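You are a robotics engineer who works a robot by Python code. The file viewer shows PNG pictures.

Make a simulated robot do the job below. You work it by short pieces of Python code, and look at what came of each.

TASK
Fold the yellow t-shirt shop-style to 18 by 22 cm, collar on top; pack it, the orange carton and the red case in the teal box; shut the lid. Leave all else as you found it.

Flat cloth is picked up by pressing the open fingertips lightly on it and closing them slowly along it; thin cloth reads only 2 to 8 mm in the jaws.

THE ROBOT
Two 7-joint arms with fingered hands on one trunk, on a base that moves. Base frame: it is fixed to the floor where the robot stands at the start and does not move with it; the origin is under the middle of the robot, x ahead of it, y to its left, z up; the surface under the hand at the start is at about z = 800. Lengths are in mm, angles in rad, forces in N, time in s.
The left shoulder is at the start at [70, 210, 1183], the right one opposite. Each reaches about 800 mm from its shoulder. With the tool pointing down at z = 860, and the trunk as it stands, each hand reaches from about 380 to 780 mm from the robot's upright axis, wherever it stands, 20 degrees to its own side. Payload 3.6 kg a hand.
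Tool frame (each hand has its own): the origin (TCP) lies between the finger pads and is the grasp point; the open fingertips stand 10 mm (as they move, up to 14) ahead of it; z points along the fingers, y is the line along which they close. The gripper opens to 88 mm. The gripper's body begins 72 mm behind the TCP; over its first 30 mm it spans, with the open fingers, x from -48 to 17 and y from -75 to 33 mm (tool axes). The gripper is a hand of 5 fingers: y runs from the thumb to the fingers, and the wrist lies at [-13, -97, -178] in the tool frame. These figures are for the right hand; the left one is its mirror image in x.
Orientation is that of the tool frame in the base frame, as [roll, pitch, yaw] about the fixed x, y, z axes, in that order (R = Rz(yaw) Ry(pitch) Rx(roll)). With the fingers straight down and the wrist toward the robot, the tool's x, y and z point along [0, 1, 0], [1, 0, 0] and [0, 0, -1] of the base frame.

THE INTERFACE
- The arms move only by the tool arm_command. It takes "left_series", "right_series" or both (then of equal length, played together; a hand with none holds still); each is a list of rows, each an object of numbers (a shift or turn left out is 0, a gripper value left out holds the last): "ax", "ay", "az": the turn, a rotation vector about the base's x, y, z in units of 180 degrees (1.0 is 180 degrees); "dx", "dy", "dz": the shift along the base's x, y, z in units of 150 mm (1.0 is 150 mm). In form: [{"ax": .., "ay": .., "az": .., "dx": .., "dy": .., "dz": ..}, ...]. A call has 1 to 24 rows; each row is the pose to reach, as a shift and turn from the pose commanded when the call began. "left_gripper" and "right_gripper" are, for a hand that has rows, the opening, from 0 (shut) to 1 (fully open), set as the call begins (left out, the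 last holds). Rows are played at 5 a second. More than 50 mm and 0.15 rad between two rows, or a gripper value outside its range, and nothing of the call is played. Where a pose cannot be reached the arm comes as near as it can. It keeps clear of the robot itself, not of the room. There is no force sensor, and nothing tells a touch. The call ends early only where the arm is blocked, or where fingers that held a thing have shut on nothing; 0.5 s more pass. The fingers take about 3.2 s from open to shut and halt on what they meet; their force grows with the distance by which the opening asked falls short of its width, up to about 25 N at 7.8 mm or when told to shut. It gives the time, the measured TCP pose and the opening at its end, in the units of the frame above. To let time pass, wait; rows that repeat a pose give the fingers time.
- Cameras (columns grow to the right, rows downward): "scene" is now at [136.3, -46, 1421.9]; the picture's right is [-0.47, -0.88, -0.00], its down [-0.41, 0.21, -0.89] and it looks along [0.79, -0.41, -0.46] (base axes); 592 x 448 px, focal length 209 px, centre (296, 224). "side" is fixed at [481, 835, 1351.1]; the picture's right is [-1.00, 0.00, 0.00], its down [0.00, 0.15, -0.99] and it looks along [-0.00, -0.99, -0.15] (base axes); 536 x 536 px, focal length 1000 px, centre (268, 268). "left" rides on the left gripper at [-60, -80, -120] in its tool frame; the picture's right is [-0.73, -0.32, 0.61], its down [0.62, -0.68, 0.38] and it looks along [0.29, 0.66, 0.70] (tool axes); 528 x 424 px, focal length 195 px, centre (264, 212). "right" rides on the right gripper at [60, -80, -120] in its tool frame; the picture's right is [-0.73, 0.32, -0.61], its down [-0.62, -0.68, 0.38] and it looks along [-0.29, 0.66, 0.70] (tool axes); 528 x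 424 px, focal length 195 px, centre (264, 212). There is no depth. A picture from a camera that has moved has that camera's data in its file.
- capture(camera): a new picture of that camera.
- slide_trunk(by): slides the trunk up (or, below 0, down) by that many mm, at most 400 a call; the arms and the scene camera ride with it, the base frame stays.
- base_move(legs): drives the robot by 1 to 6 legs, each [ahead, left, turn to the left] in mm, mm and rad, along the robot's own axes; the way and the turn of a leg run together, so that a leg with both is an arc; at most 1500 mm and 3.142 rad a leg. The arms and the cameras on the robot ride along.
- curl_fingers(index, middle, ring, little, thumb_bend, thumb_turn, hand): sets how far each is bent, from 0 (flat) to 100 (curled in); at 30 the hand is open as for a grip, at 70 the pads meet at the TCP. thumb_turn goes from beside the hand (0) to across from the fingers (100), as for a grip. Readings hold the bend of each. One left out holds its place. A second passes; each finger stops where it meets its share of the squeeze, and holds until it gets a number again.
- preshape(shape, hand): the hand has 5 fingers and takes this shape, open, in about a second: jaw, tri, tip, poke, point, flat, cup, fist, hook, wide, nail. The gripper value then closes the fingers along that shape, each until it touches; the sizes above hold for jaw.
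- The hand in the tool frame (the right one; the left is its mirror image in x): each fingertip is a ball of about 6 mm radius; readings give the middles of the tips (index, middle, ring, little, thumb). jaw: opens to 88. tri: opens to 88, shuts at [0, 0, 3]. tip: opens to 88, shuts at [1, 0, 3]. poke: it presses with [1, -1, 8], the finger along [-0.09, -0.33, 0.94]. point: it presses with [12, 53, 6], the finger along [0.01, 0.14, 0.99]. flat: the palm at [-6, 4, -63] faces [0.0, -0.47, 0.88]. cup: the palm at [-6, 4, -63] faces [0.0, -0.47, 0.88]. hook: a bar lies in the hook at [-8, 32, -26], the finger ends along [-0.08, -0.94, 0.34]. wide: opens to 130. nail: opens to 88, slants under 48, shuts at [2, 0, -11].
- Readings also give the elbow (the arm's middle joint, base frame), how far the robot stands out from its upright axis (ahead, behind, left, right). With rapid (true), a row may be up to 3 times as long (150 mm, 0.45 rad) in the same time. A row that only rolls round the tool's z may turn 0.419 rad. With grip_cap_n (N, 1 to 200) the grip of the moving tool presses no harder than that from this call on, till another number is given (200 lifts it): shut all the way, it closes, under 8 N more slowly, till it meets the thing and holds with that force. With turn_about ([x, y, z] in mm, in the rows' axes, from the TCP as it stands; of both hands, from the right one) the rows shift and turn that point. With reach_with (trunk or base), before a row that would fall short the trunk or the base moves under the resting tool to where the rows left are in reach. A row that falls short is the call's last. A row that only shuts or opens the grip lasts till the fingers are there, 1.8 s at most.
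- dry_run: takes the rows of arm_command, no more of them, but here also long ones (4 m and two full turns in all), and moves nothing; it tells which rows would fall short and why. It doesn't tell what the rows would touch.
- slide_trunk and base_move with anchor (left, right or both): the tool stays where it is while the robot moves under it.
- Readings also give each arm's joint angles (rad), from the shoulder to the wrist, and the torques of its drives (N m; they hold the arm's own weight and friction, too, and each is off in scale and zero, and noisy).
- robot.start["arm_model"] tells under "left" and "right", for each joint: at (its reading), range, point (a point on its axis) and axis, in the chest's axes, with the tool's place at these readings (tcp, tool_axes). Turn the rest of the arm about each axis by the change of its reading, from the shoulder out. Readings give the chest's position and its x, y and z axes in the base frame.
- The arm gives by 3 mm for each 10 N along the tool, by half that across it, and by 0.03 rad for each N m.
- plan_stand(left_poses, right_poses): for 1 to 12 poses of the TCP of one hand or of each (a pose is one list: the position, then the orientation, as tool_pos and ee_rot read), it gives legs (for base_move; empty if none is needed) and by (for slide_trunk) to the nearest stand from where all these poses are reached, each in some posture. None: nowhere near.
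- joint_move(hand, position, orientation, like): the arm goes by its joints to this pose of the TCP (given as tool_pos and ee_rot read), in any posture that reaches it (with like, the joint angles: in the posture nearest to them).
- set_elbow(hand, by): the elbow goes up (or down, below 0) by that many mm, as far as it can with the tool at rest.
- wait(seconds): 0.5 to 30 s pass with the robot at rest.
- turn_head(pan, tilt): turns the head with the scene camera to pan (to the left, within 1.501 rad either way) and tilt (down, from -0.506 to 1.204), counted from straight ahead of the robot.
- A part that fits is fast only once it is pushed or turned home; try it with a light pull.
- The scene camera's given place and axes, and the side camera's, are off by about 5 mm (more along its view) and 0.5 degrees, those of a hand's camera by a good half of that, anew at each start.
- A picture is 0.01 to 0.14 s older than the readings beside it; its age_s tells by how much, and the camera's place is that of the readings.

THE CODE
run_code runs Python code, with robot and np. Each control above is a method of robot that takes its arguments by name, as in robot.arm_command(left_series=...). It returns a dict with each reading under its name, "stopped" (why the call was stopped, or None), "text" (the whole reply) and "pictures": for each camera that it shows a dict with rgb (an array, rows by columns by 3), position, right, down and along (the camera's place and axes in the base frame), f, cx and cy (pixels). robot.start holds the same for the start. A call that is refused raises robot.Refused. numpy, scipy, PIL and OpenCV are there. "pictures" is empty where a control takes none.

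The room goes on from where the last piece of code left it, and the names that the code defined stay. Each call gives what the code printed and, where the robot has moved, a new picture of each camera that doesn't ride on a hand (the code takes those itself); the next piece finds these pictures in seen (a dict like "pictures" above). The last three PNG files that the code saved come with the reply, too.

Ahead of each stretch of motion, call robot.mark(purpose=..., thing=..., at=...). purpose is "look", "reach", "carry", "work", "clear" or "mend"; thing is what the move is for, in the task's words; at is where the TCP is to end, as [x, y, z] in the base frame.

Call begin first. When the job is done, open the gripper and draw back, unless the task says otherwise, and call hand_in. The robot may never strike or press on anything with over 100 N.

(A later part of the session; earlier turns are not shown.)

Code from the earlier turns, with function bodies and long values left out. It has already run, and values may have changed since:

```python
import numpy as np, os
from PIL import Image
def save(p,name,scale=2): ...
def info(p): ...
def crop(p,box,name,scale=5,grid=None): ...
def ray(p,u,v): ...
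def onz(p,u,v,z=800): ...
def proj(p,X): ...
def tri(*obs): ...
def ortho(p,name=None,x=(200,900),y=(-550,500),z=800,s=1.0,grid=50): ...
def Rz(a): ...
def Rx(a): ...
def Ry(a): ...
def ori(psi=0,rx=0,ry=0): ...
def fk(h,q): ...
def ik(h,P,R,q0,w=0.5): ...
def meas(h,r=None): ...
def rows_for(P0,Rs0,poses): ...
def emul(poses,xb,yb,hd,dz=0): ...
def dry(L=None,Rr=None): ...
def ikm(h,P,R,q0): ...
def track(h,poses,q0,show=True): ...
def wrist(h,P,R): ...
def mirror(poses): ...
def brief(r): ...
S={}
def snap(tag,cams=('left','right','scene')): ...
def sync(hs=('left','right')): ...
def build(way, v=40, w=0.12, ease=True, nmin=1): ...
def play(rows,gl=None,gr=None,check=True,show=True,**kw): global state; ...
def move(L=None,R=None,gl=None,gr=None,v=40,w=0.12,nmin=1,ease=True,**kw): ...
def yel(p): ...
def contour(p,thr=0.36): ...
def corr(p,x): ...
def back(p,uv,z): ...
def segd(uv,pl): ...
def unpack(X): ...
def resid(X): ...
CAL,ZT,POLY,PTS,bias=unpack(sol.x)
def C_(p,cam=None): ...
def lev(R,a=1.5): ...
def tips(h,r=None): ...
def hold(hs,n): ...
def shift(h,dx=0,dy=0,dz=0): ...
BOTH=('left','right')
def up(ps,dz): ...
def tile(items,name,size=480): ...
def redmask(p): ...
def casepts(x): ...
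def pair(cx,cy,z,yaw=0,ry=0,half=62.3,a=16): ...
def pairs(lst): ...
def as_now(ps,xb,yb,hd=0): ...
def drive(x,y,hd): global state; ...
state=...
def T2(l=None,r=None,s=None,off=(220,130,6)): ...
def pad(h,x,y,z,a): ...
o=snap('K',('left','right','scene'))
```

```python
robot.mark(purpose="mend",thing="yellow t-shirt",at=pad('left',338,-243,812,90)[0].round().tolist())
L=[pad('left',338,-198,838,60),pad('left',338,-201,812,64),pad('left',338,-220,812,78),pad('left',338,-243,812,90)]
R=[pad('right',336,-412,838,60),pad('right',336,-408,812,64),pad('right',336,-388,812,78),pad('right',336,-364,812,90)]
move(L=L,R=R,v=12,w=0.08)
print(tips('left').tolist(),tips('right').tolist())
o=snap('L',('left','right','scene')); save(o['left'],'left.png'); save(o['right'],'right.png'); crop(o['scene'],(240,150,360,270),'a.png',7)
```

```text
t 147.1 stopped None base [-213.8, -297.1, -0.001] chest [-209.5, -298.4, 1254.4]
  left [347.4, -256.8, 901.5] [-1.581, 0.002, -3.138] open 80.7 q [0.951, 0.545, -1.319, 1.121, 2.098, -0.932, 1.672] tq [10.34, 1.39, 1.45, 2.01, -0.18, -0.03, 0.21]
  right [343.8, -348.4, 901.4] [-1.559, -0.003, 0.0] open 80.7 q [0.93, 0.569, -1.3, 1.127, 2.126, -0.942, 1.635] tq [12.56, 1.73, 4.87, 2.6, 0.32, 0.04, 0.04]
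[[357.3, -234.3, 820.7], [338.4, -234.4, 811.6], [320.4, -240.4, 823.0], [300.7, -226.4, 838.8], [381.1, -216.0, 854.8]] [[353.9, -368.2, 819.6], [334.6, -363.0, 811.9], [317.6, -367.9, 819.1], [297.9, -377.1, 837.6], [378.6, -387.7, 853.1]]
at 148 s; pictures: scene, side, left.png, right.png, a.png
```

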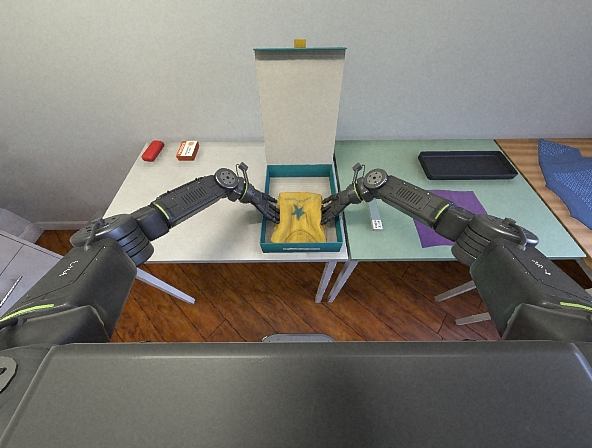

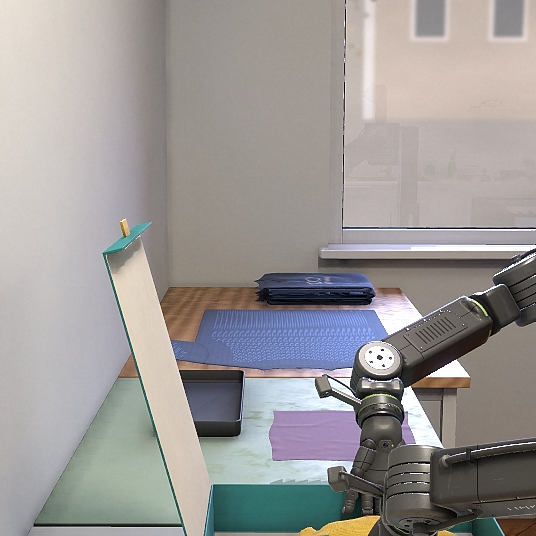

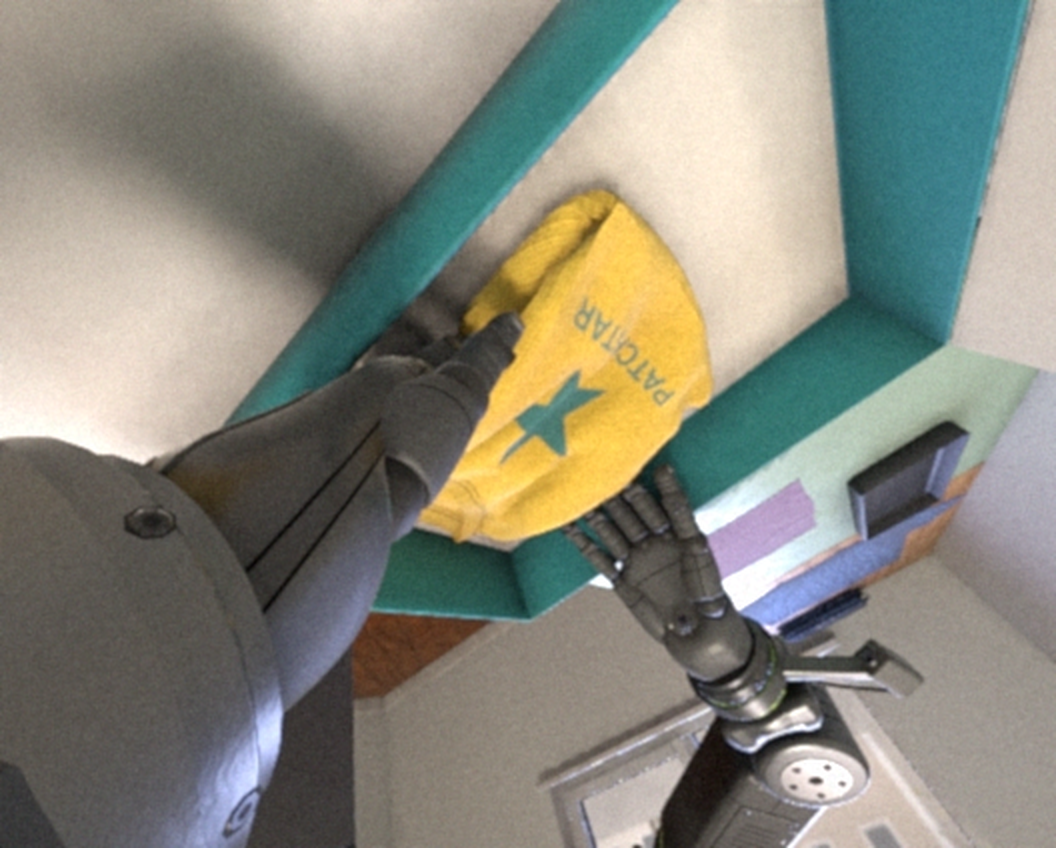

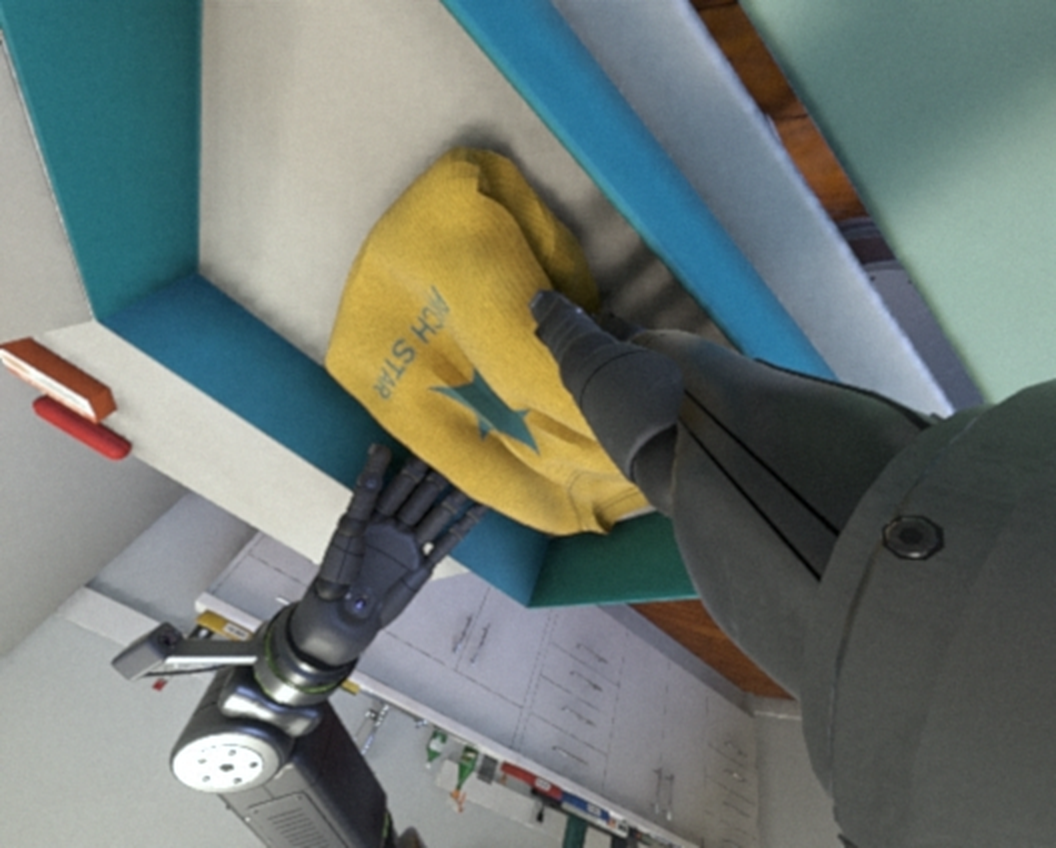

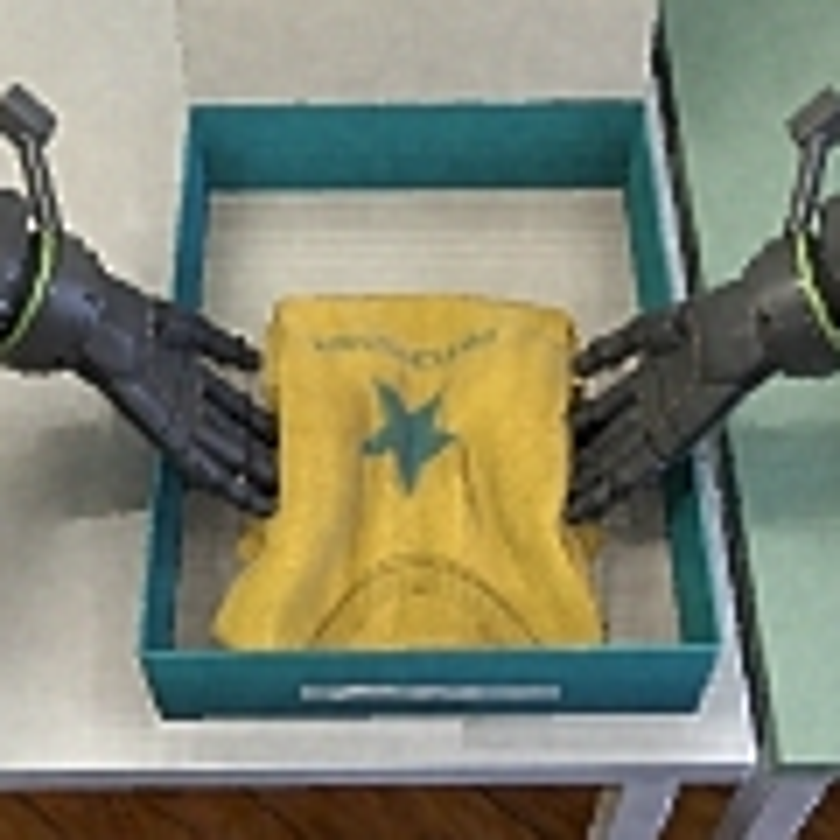

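```python
robot.mark(purpose="mend",thing="yellow t-shirt",at=pad('left',338,-200,860,66)[0].round().tolist())
move(L=[pad('left',338,-243,806,90)],R=[pad('right',336,-364,806,90)],v=3,show=False)
move(L=[pad('left',338,-238,820,88),pad('left',338,-214,832,78),pad('left',338,-202,865,68)],R=[pad('right',336,-369,820,88),pad('right',336,-393,832,78),pad('right',336,-408,865,68)],v=11,w=0.08)
o=snap('M',('left','right','scene')); ortho(C_(o['left']),'left.png',x=(190,480),y=(-450,-160),z=820,s=3,grid=20); ortho(C_(o['right']),'right.png',x=(190,480),y=(-450,-160),z=820,s=3,grid=20); ortho(C_(o['scene']),'a.png',x=(190,480),y=(-450,-160),z=815,s=3,grid=20)
```

```text
t 152.3 stopped None base [-213.8, -297.1, -0.001] chest [-207.8, -298.8, 1254.1]
  left [347.2, -250.3, 939.4] [-1.957, -0.001, -3.14] open 80.7 q [1.255, 0.599, -1.576, 1.374, 1.789, -0.981, 2.19] tq [15.79, 0.91, 5.99, 1.35, 0.18, 0.19, 0.23]
  right [344.3, -360.7, 942.5] [-1.944, 0.001, 0.007] open 80.7 q [1.243, 0.642, -1.555, 1.395, 1.805, -0.993, 2.155] tq [12.91, 0.91, 6.3, 1.16, 0.18, 0.23, 0.01]
at 152 s; pictures: scene, side, left.png, right.png, a.png
```

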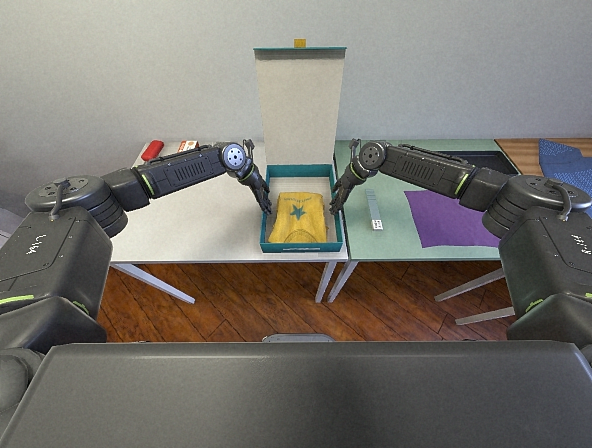

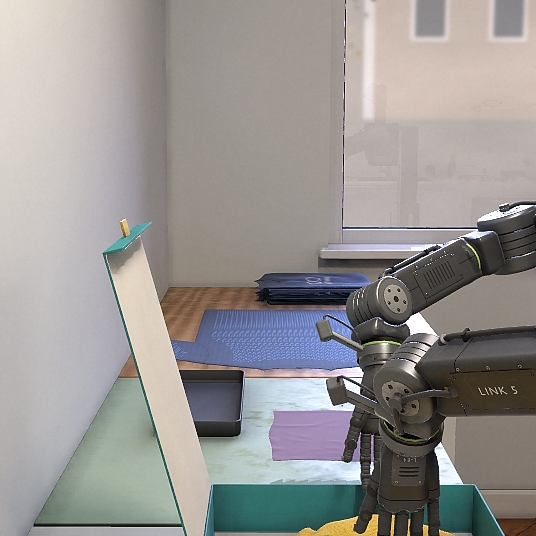

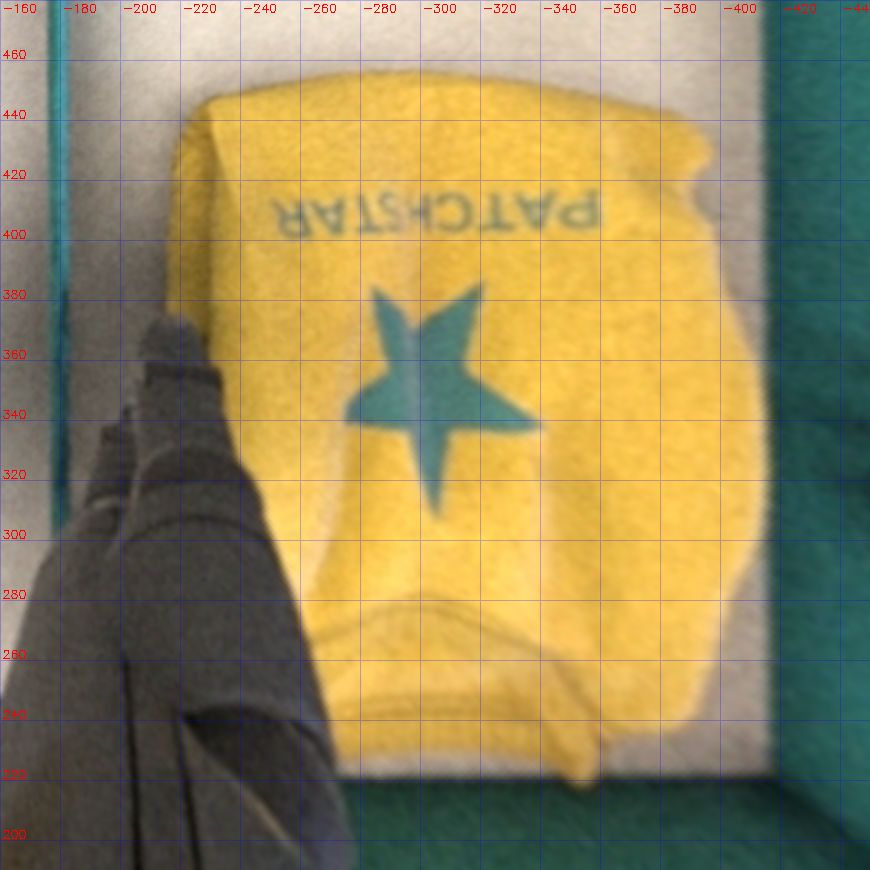

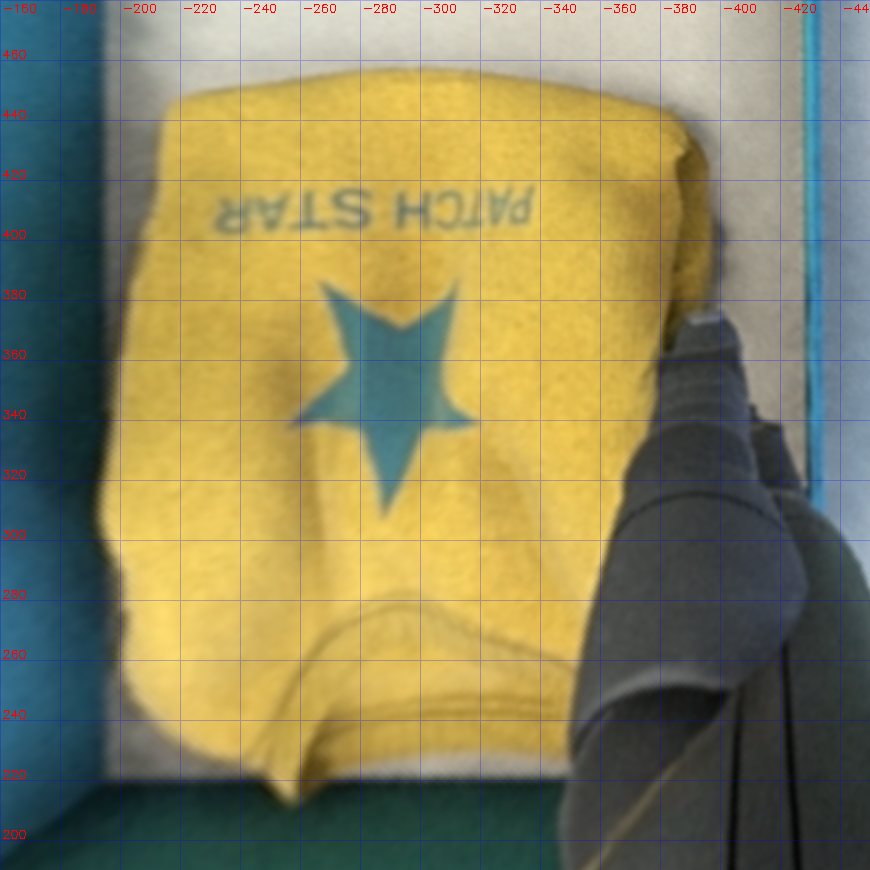

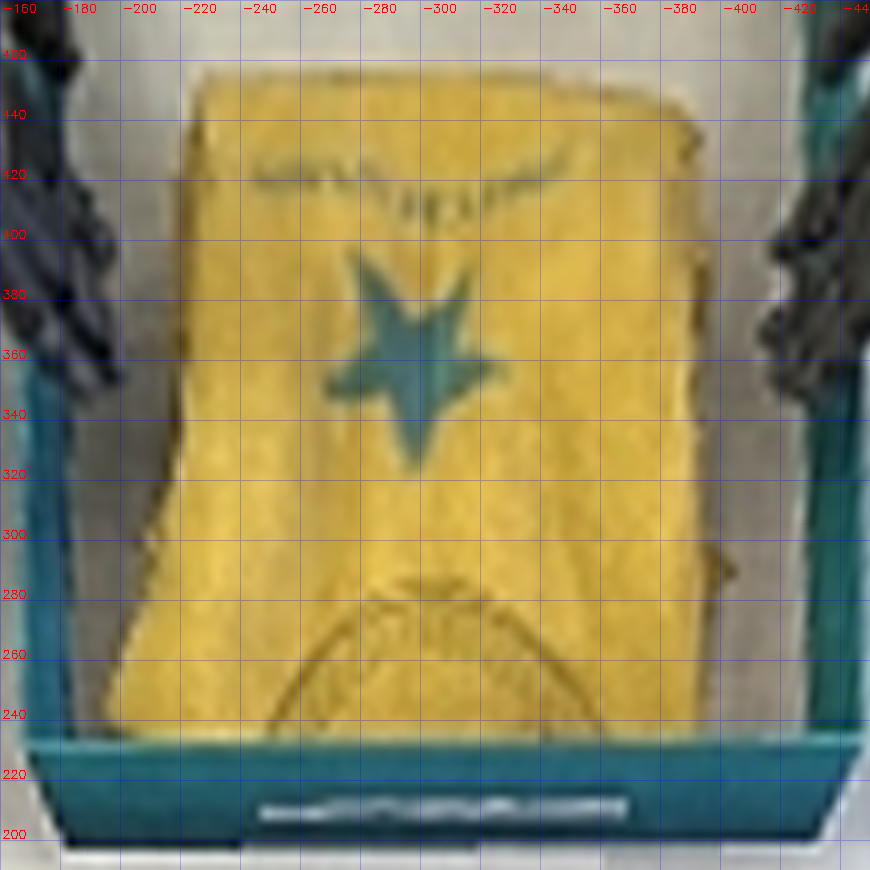

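```python
MID={h:np.array(state[h+'_fingertips'][1]) for h in BOTH}; print(MID,state['left_bend'],state['right_bend'])
robot.mark(purpose="mend",thing="yellow t-shirt",at=pad('left',259,-230,812,80)[0].round().tolist())
L=[pad('left',262,-194,862,56),pad('left',259,-189.5,836,53),pad('left',259,-189.5,812,53),pad('left',259,-208,812,66),pad('left',259,-232,812,80)]
R=[pad('right',288,-413,862,62),pad('right',284,-415,836,60),pad('right',284,-413,812,60),pad('right',284,-394,812,72),pad('right',284,-370,812,85)]
move(L=L,R=R,v=14,w=0.08)
print(tips('left').tolist(),tips('right').tolist())
o=snap('N',('left','right','scene')); save(o['left'],'left.png'); save(o['right'],'right.png'); crop(o['scene'],(240,150,360,270),'a.png',7)
```

```text
{'left': array([  8.9,  91.4, -18.2]), 'right': array([ -9.2,  89.2, -17.3])} [0.0, 0.0, 1.0, 2.0, 32.0, 0.0] [0.0, 0.0, 0.0, 0.0, 70.0, 0.0]
t 156.1 stopped None base [-213.8, -297.1, -0.001] chest [-208.5, -298.8, 1254.4]
  left [267.5, -266.8, 898.3] [-1.749, 0.005, 3.141] open 80.7 q [1.061, 0.737, -1.593, 1.614, 1.815, -0.695, 2.124] tq [12.98, 2.91, 5.99, 2.74, 0.32, 0.25, 0.16]
  right [292.9, -345.0, 901.0] [-1.642, -0.003, 0.006] open 80.7 q [0.956, 0.717, -1.431, 1.459, 1.995, -0.785, 1.859] tq [10.98, 1.98, 6.01, 2.07, 0.35, 0.14, -0.02]
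[[277.7, -231.2, 822.5], [259.1, -232.7, 811.5], [241.8, -235.7, 822.5], [221.1, -226.2, 841.5], [301.5, -218.9, 859.1]] [[303.2, -371.5, 821.1], [284.1, -368.7, 813.2], [266.9, -371.4, 820.6], [247.2, -379.1, 839.8], [328.0, -388.0, 856.2]]
at 156 s; pictures: scene, side, left.png, right.png, a.png
```

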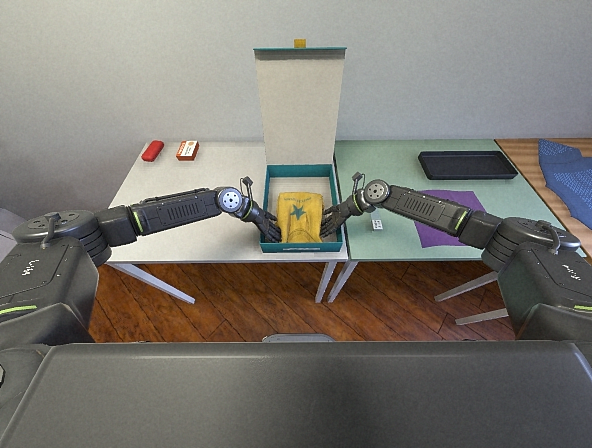

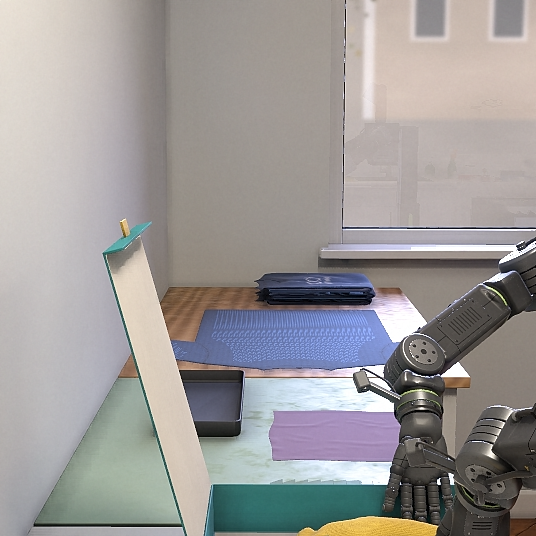

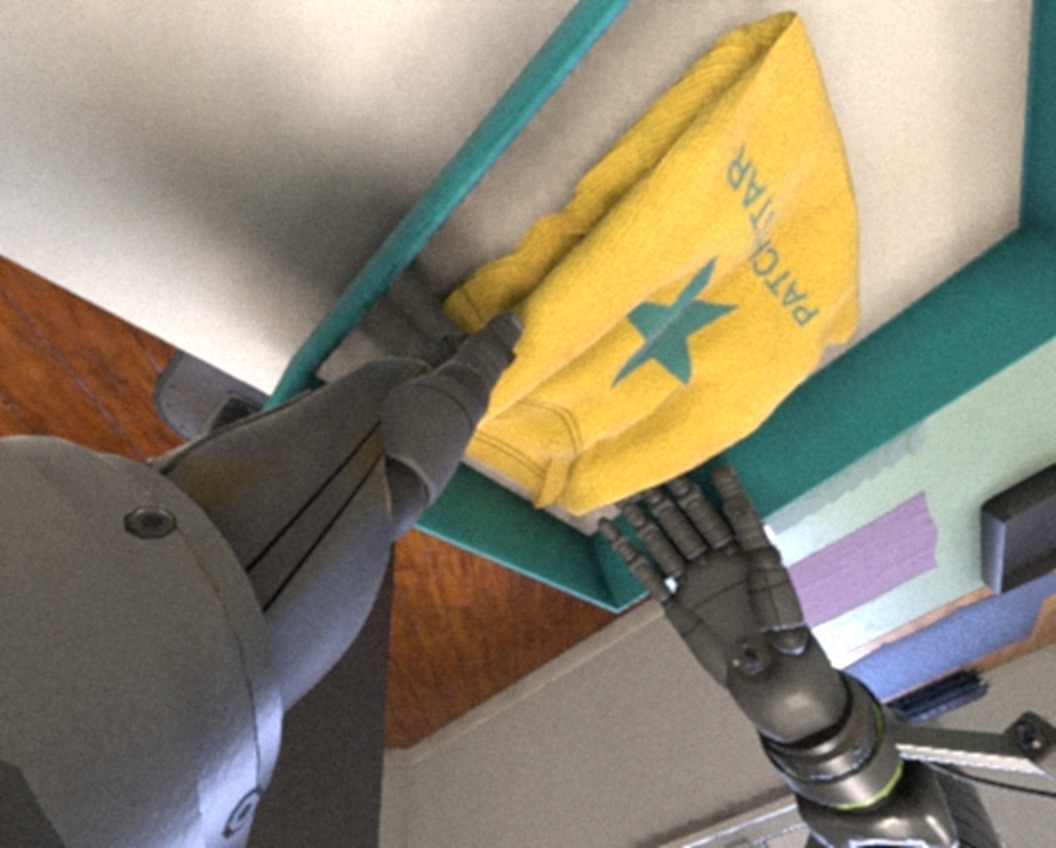

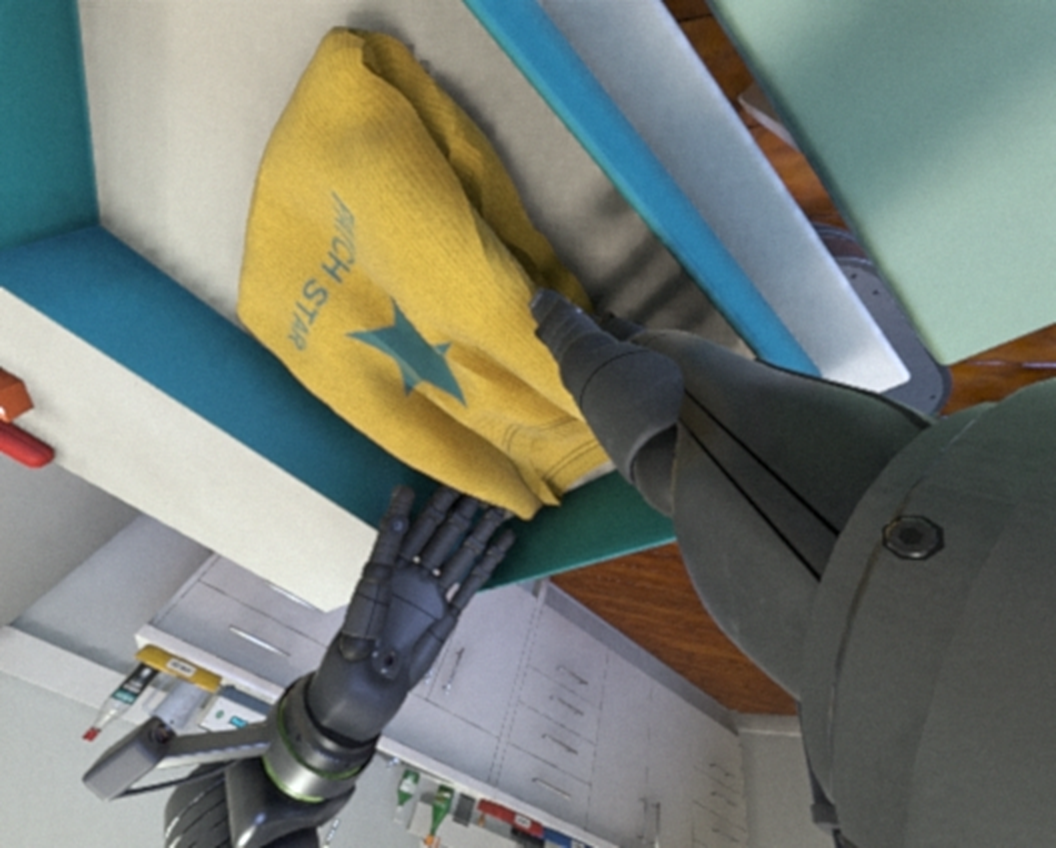

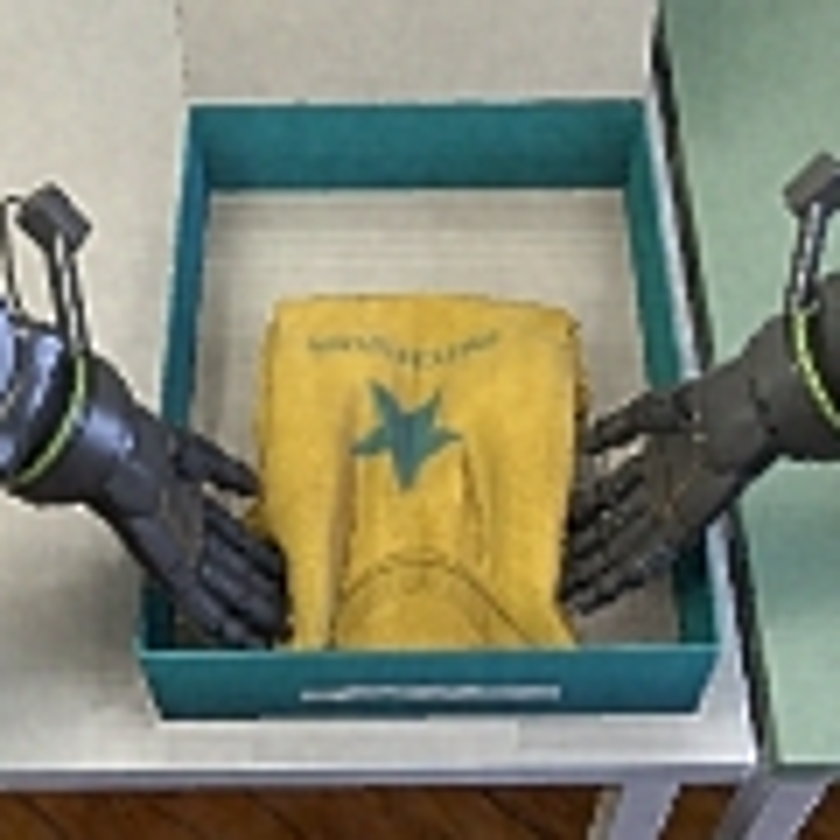

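```python
print(brief(state) if 'brief' in globals() else '')
```

```text
t 156.1 stopped None base [-213.8, -297.1, -0.001] chest [-208.5, -298.8, 1254.4]
  left [267.5, -266.8, 898.3] [-1.749, 0.005, 3.141] open 80.7 q [1.061, 0.737, -1.593, 1.614, 1.815, -0.695, 2.124] tq [12.98, 2.91, 5.99, 2.74, 0.32, 0.25, 0.16]
  right [292.9, -345.0, 901.0] [-1.642, -0.003, 0.006] open 80.7 q [0.956, 0.717, -1.431, 1.459, 1.995, -0.785, 1.859] tq [10.98, 1.98, 6.01, 2.07, 0.35, 0.14, -0.02]
None
at 156 s; pictures: none, as the robot has not moved
```

```python
s=snap('t3a',('left','right','scene','side'))
save(s['left'],'a.png'); save(s['right'],'b.png'); save(s['scene'],'c.png')
```

```text
at 156 s; pictures: a.png, b.png, c.png
```

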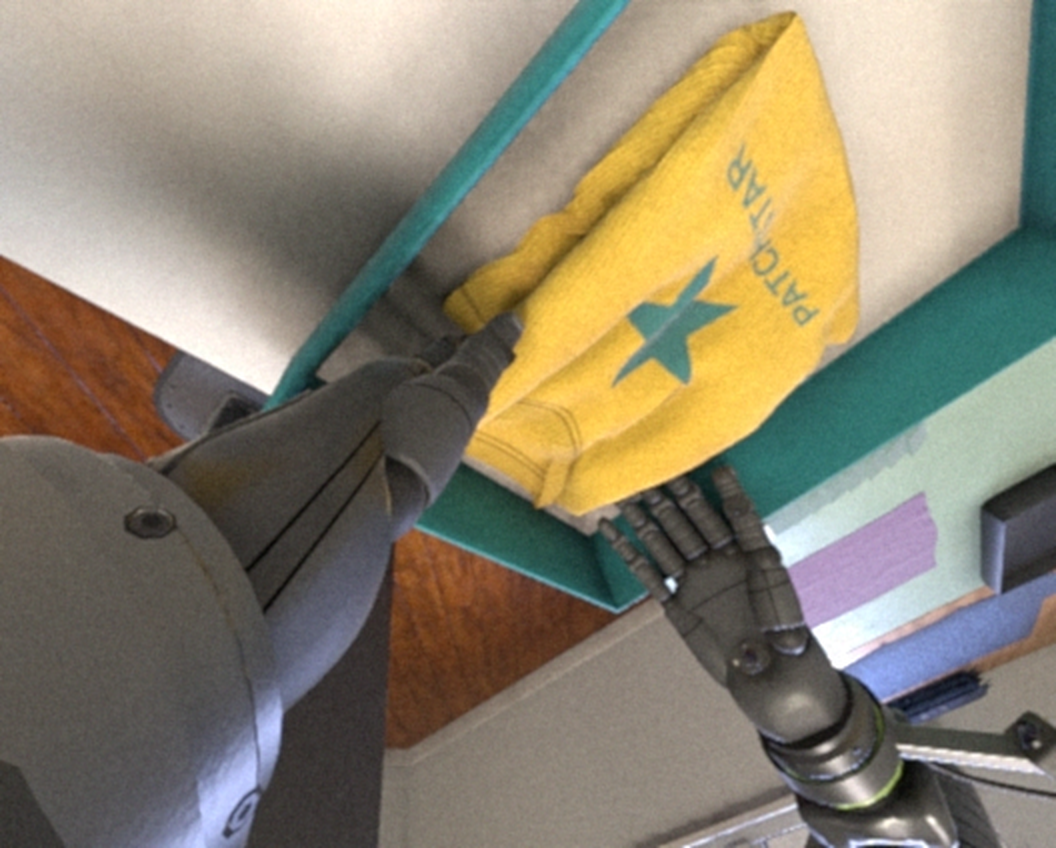

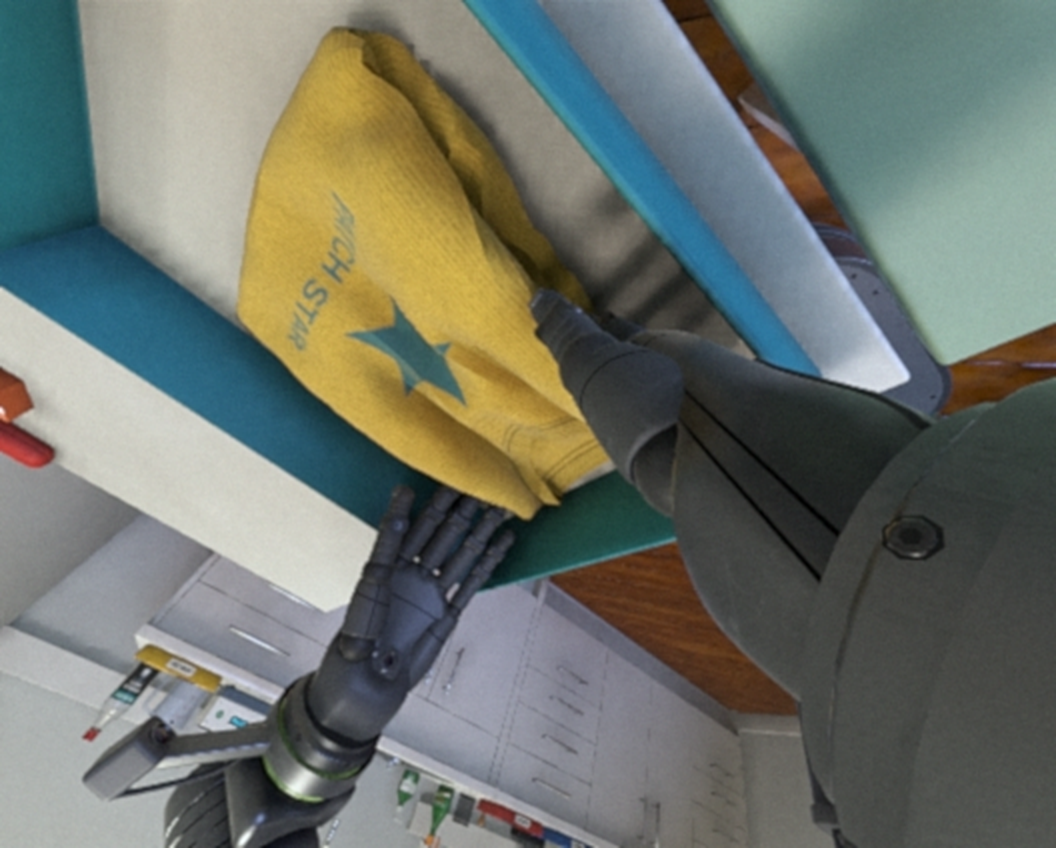

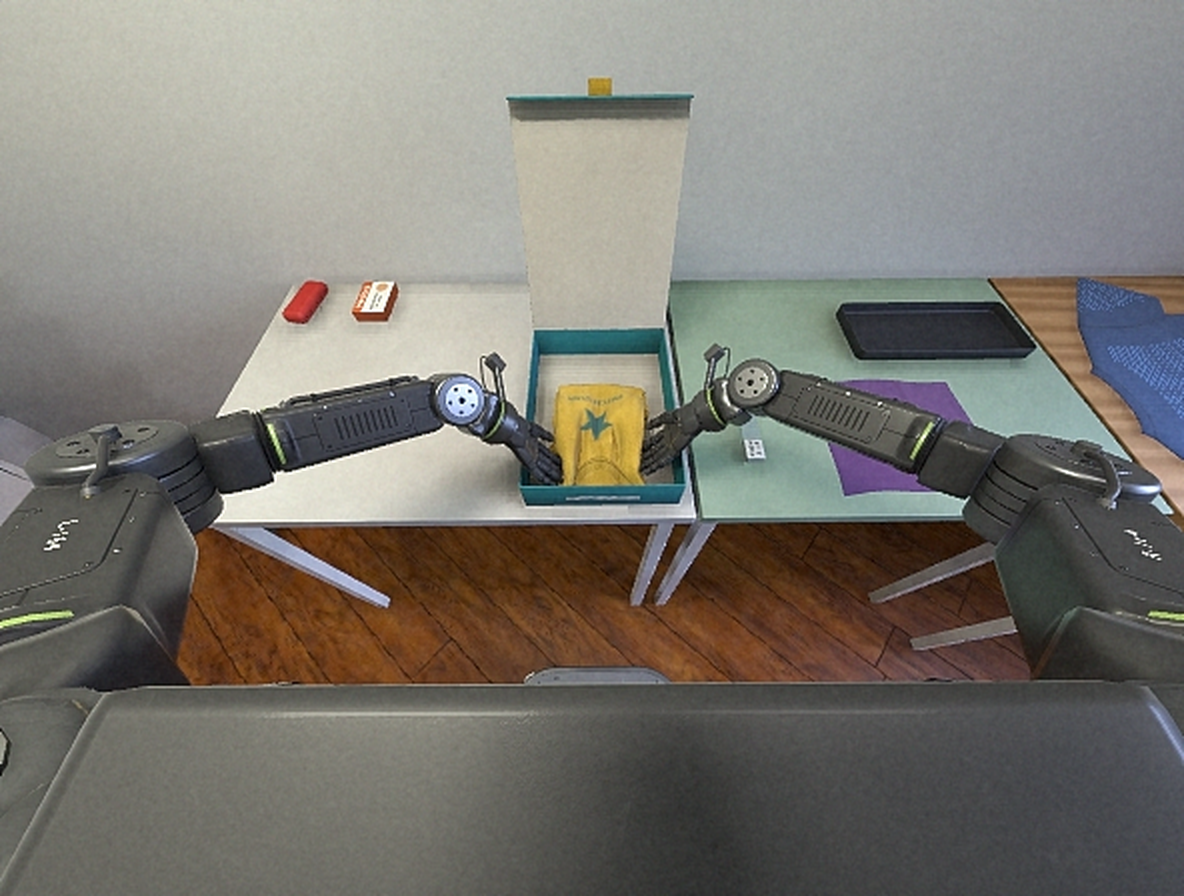

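```python
robot.mark(purpose='clear',thing='yellow t-shirt',at=[float(v) for v in pad('left',262,-198,865,58)[0]])
move(L=[pad('left',259,-227,820,78),pad('left',259,-205,832,66),pad('left',262,-198,865,58)],
     R=[pad('right',284,-375,820,83),pad('right',284,-395,832,72),pad('right',288,-408,865,64)],v=25)
s=snap('t3b',('left','right','scene','side'))
save(s['left'],'a.png'); save(s['right'],'b.png')
a=ortho(C_(s['left']),'o1.png',x=(170,600),y=(-480,-130),z=815,s=1.5,grid=20)
b=ortho(C_(s['right']),'o2.png',x=(170,600),y=(-480,-130),z=815,s=1.5,grid=20)
c=ortho(C_(s['scene']),'o3.png',x=(170,600),y=(-480,-130),z=815,s=1.5,grid=20)
Image.fromarray(np.hstack([np.array(Image.open(f)) for f in('o1.png','o2.png','o3.png')])).save('c.png')
import os
for f in ('o1.png','o2.png','o3.png'): os.remove(f)
save(s['left'],'a.png'); save(s['right'],'b.png')
```

```text
t 157.8 stopped None base [-213.8, -297.1, -0.001] chest [-208.1, -298.9, 1253.8]
  left [270.8, -263.1, 932.4] [-2.131, 0.002, -3.14] open 80.7 q [1.346, 0.66, -1.731, 1.747, 1.515, -0.986, 2.628] tq [15.03, 0.44, 6.12, 1.76, 0.13, 0.07, 0.22]
  right [297.1, -352.7, 939.5] [-2.011, -0.001, 0.001] open 80.7 q [1.293, 0.716, -1.658, 1.646, 1.663, -0.935, 2.396] tq [12.54, 0.71, 6.11, 1.35, 0.02, 0.18, 0.02]
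at 158 s; pictures: scene, side, c.png, a.png, b.png
```

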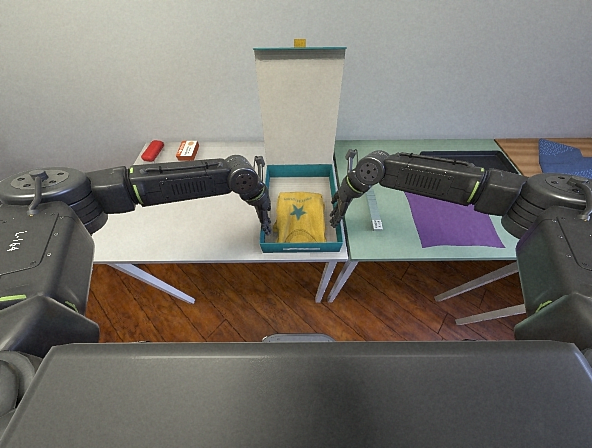

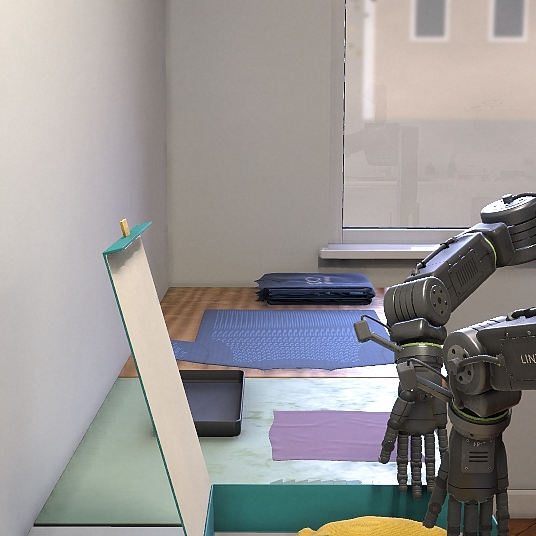

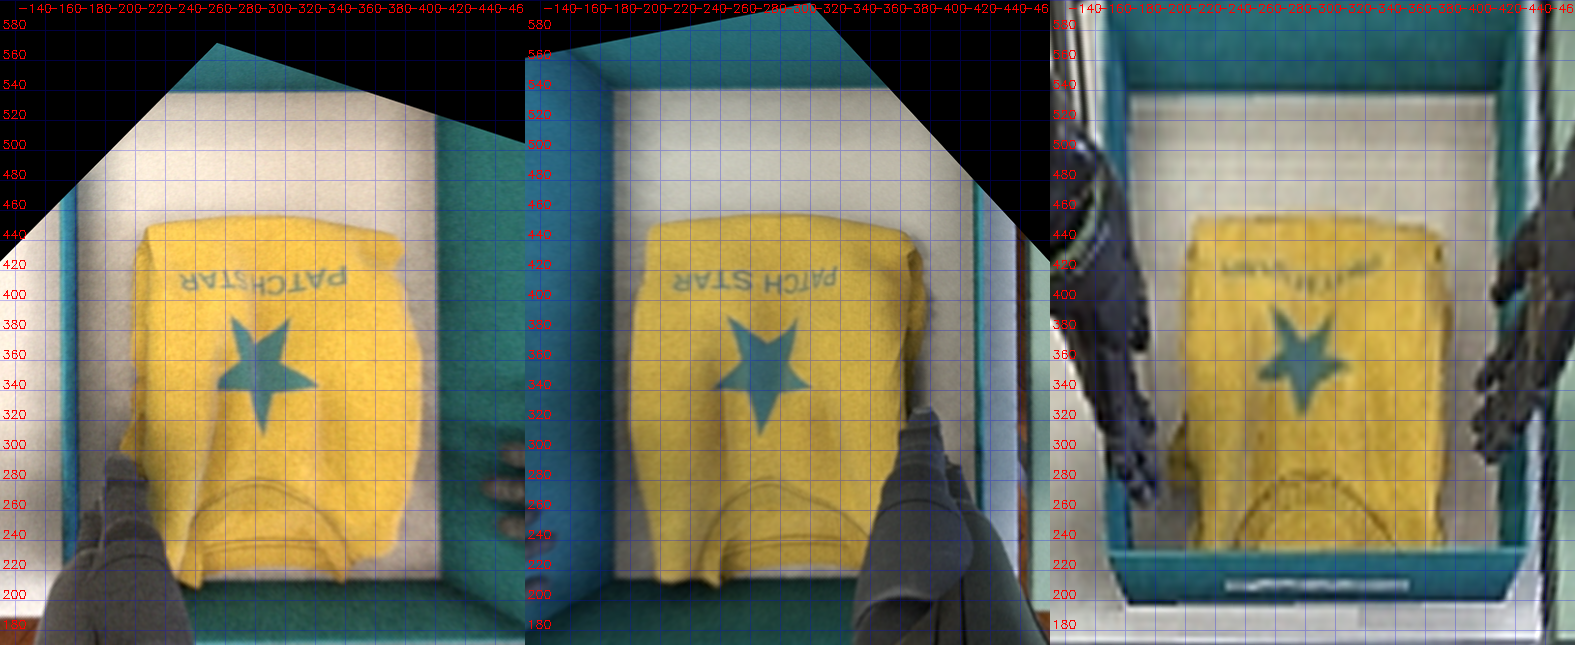

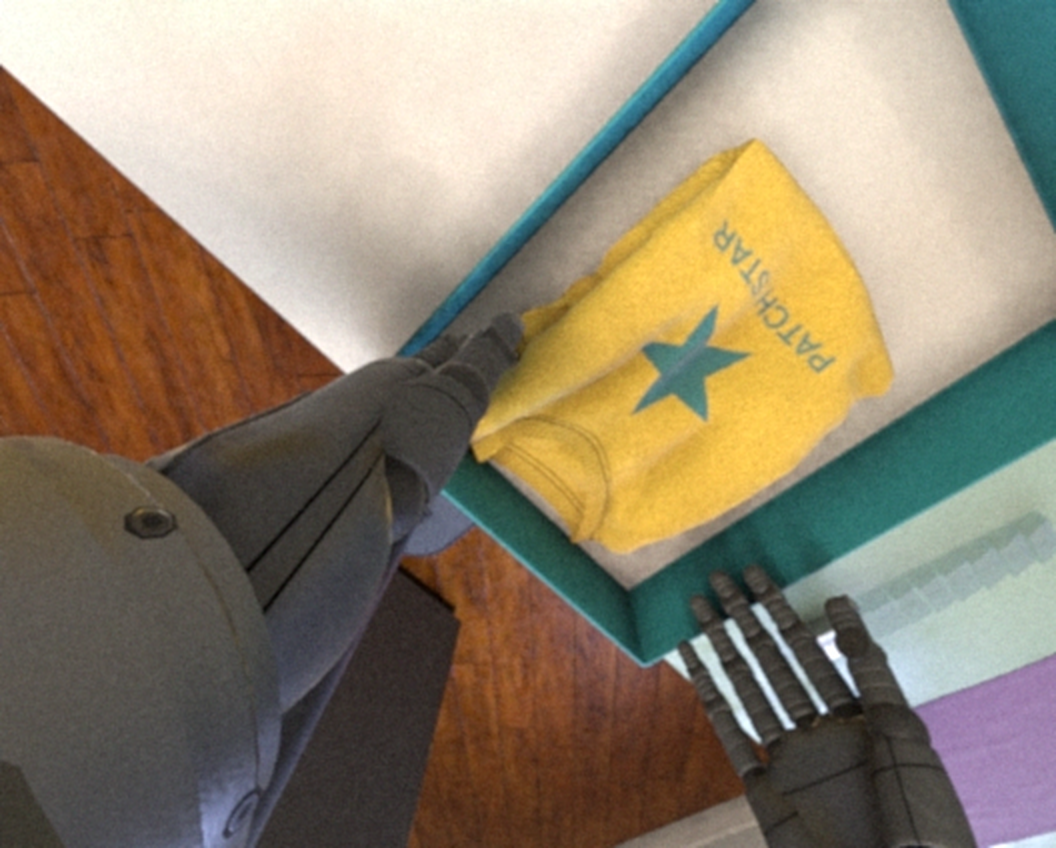

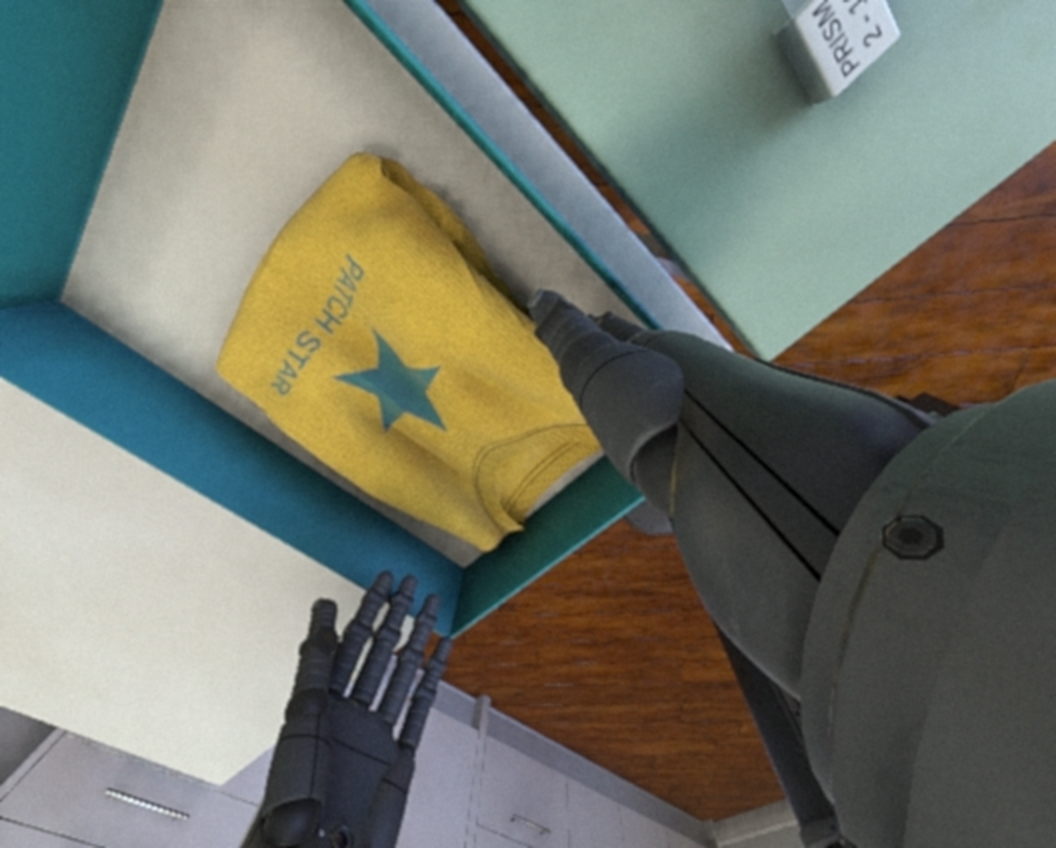

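```python
s=S['t3b']; Lc,Rc,Sc,Sd=[C_(s[k]) if k in CAL else s[k] for k in('left','right','scene','side')]
print(CAL.keys())
for nm,l,r in [('star bottom',(633,412),(445,430)),('star L',(640,346),(385,431)),('star R',(706,422),(440,367)),('star TL',(717,305),(335,377)),('star TR',(750,352),(376,328)),('far L corner',(754,141),(219,366)),('far R corner',(891,380),(362,154)),('collar tip L',(480,462),(520,528))]:
    print(nm,tri((Lc,l[0]/2,l[1]/2),(Rc,r[0]/2,r[1]/2)))
crop(s['side'],(180,440,536,536),'a.png',scale=4,grid=20)
for u,v in [(300,531),(330,522),(360,516),(400,517),(430,523)]:
    o,d=ray(Sd,u,v)
    print(u,v,[ (o+d*(y-o[1])/d[1]).round(0) for y in(-230,-300,-380)])
crop(s['scene'],(240,150,360,270),'b.png',scale=8,grid=10)
print(tips('left'),tips('right'))
```

```text
dict_keys(['scene', 'left', 'right', 'side'])
star bottom (array([ 313.5, -296.5,  833.6]), [0.6, 0.6])
star L (array([ 341.3, -267.5,  832.8]), [0.8, 0.8])
star R (array([ 342.2, -329.8,  836.3]), [0.8, 0.8])
star TL (array([ 385.3, -277.9,  833.1]), [0.6, 0.6])
star TR (array([ 385.8, -316.8,  823.7]), [0.2, 0.2])
far L corner (array([ 444.1, -227. ,  824.9]), [0.9, 0.9])
far R corner (array([ 438. , -386.5,  824.7]), [1.1, 1.1])
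collar tip L (array([ 213. , -260.6,  820.3]), [1.6, 1.6])
300 531 [array([ 444., -230.,  892.]), array([ 442., -300.,  861.]), array([ 439., -380.,  827.])]
330 522 [array([ 411., -230.,  902.]), array([ 406., -300.,  873.]), array([ 401., -380.,  839.])]
360 516 [array([ 378., -230.,  909.]), array([ 371., -300.,  880.]), array([ 363., -380.,  847.])]
400 517 [array([ 333., -230.,  908.]), array([ 324., -300.,  879.]), array([ 312., -380.,  846.])]
430 523 [array([ 300., -230.,  901.]), array([ 288., -300.,  872.]), array([ 274., -380.,  838.])]
[[ 280.6 -201.7  875.3]
 [ 261.9 -199.1  864.6]
 [ 243.6 -206.6  874.8]
 [ 224.1 -204.4  894.9]
 [ 304.5 -203.9  913.8]] [[ 307.1 -406.3  874.6]
 [ 288.  -406.4  866.2]
 [ 270.8 -406.2  874. ]
 [ 251.1 -406.3  894.7]
 [ 331.9 -409.2  913.2]]
at 158 s; pictures: a.png, b.png
```

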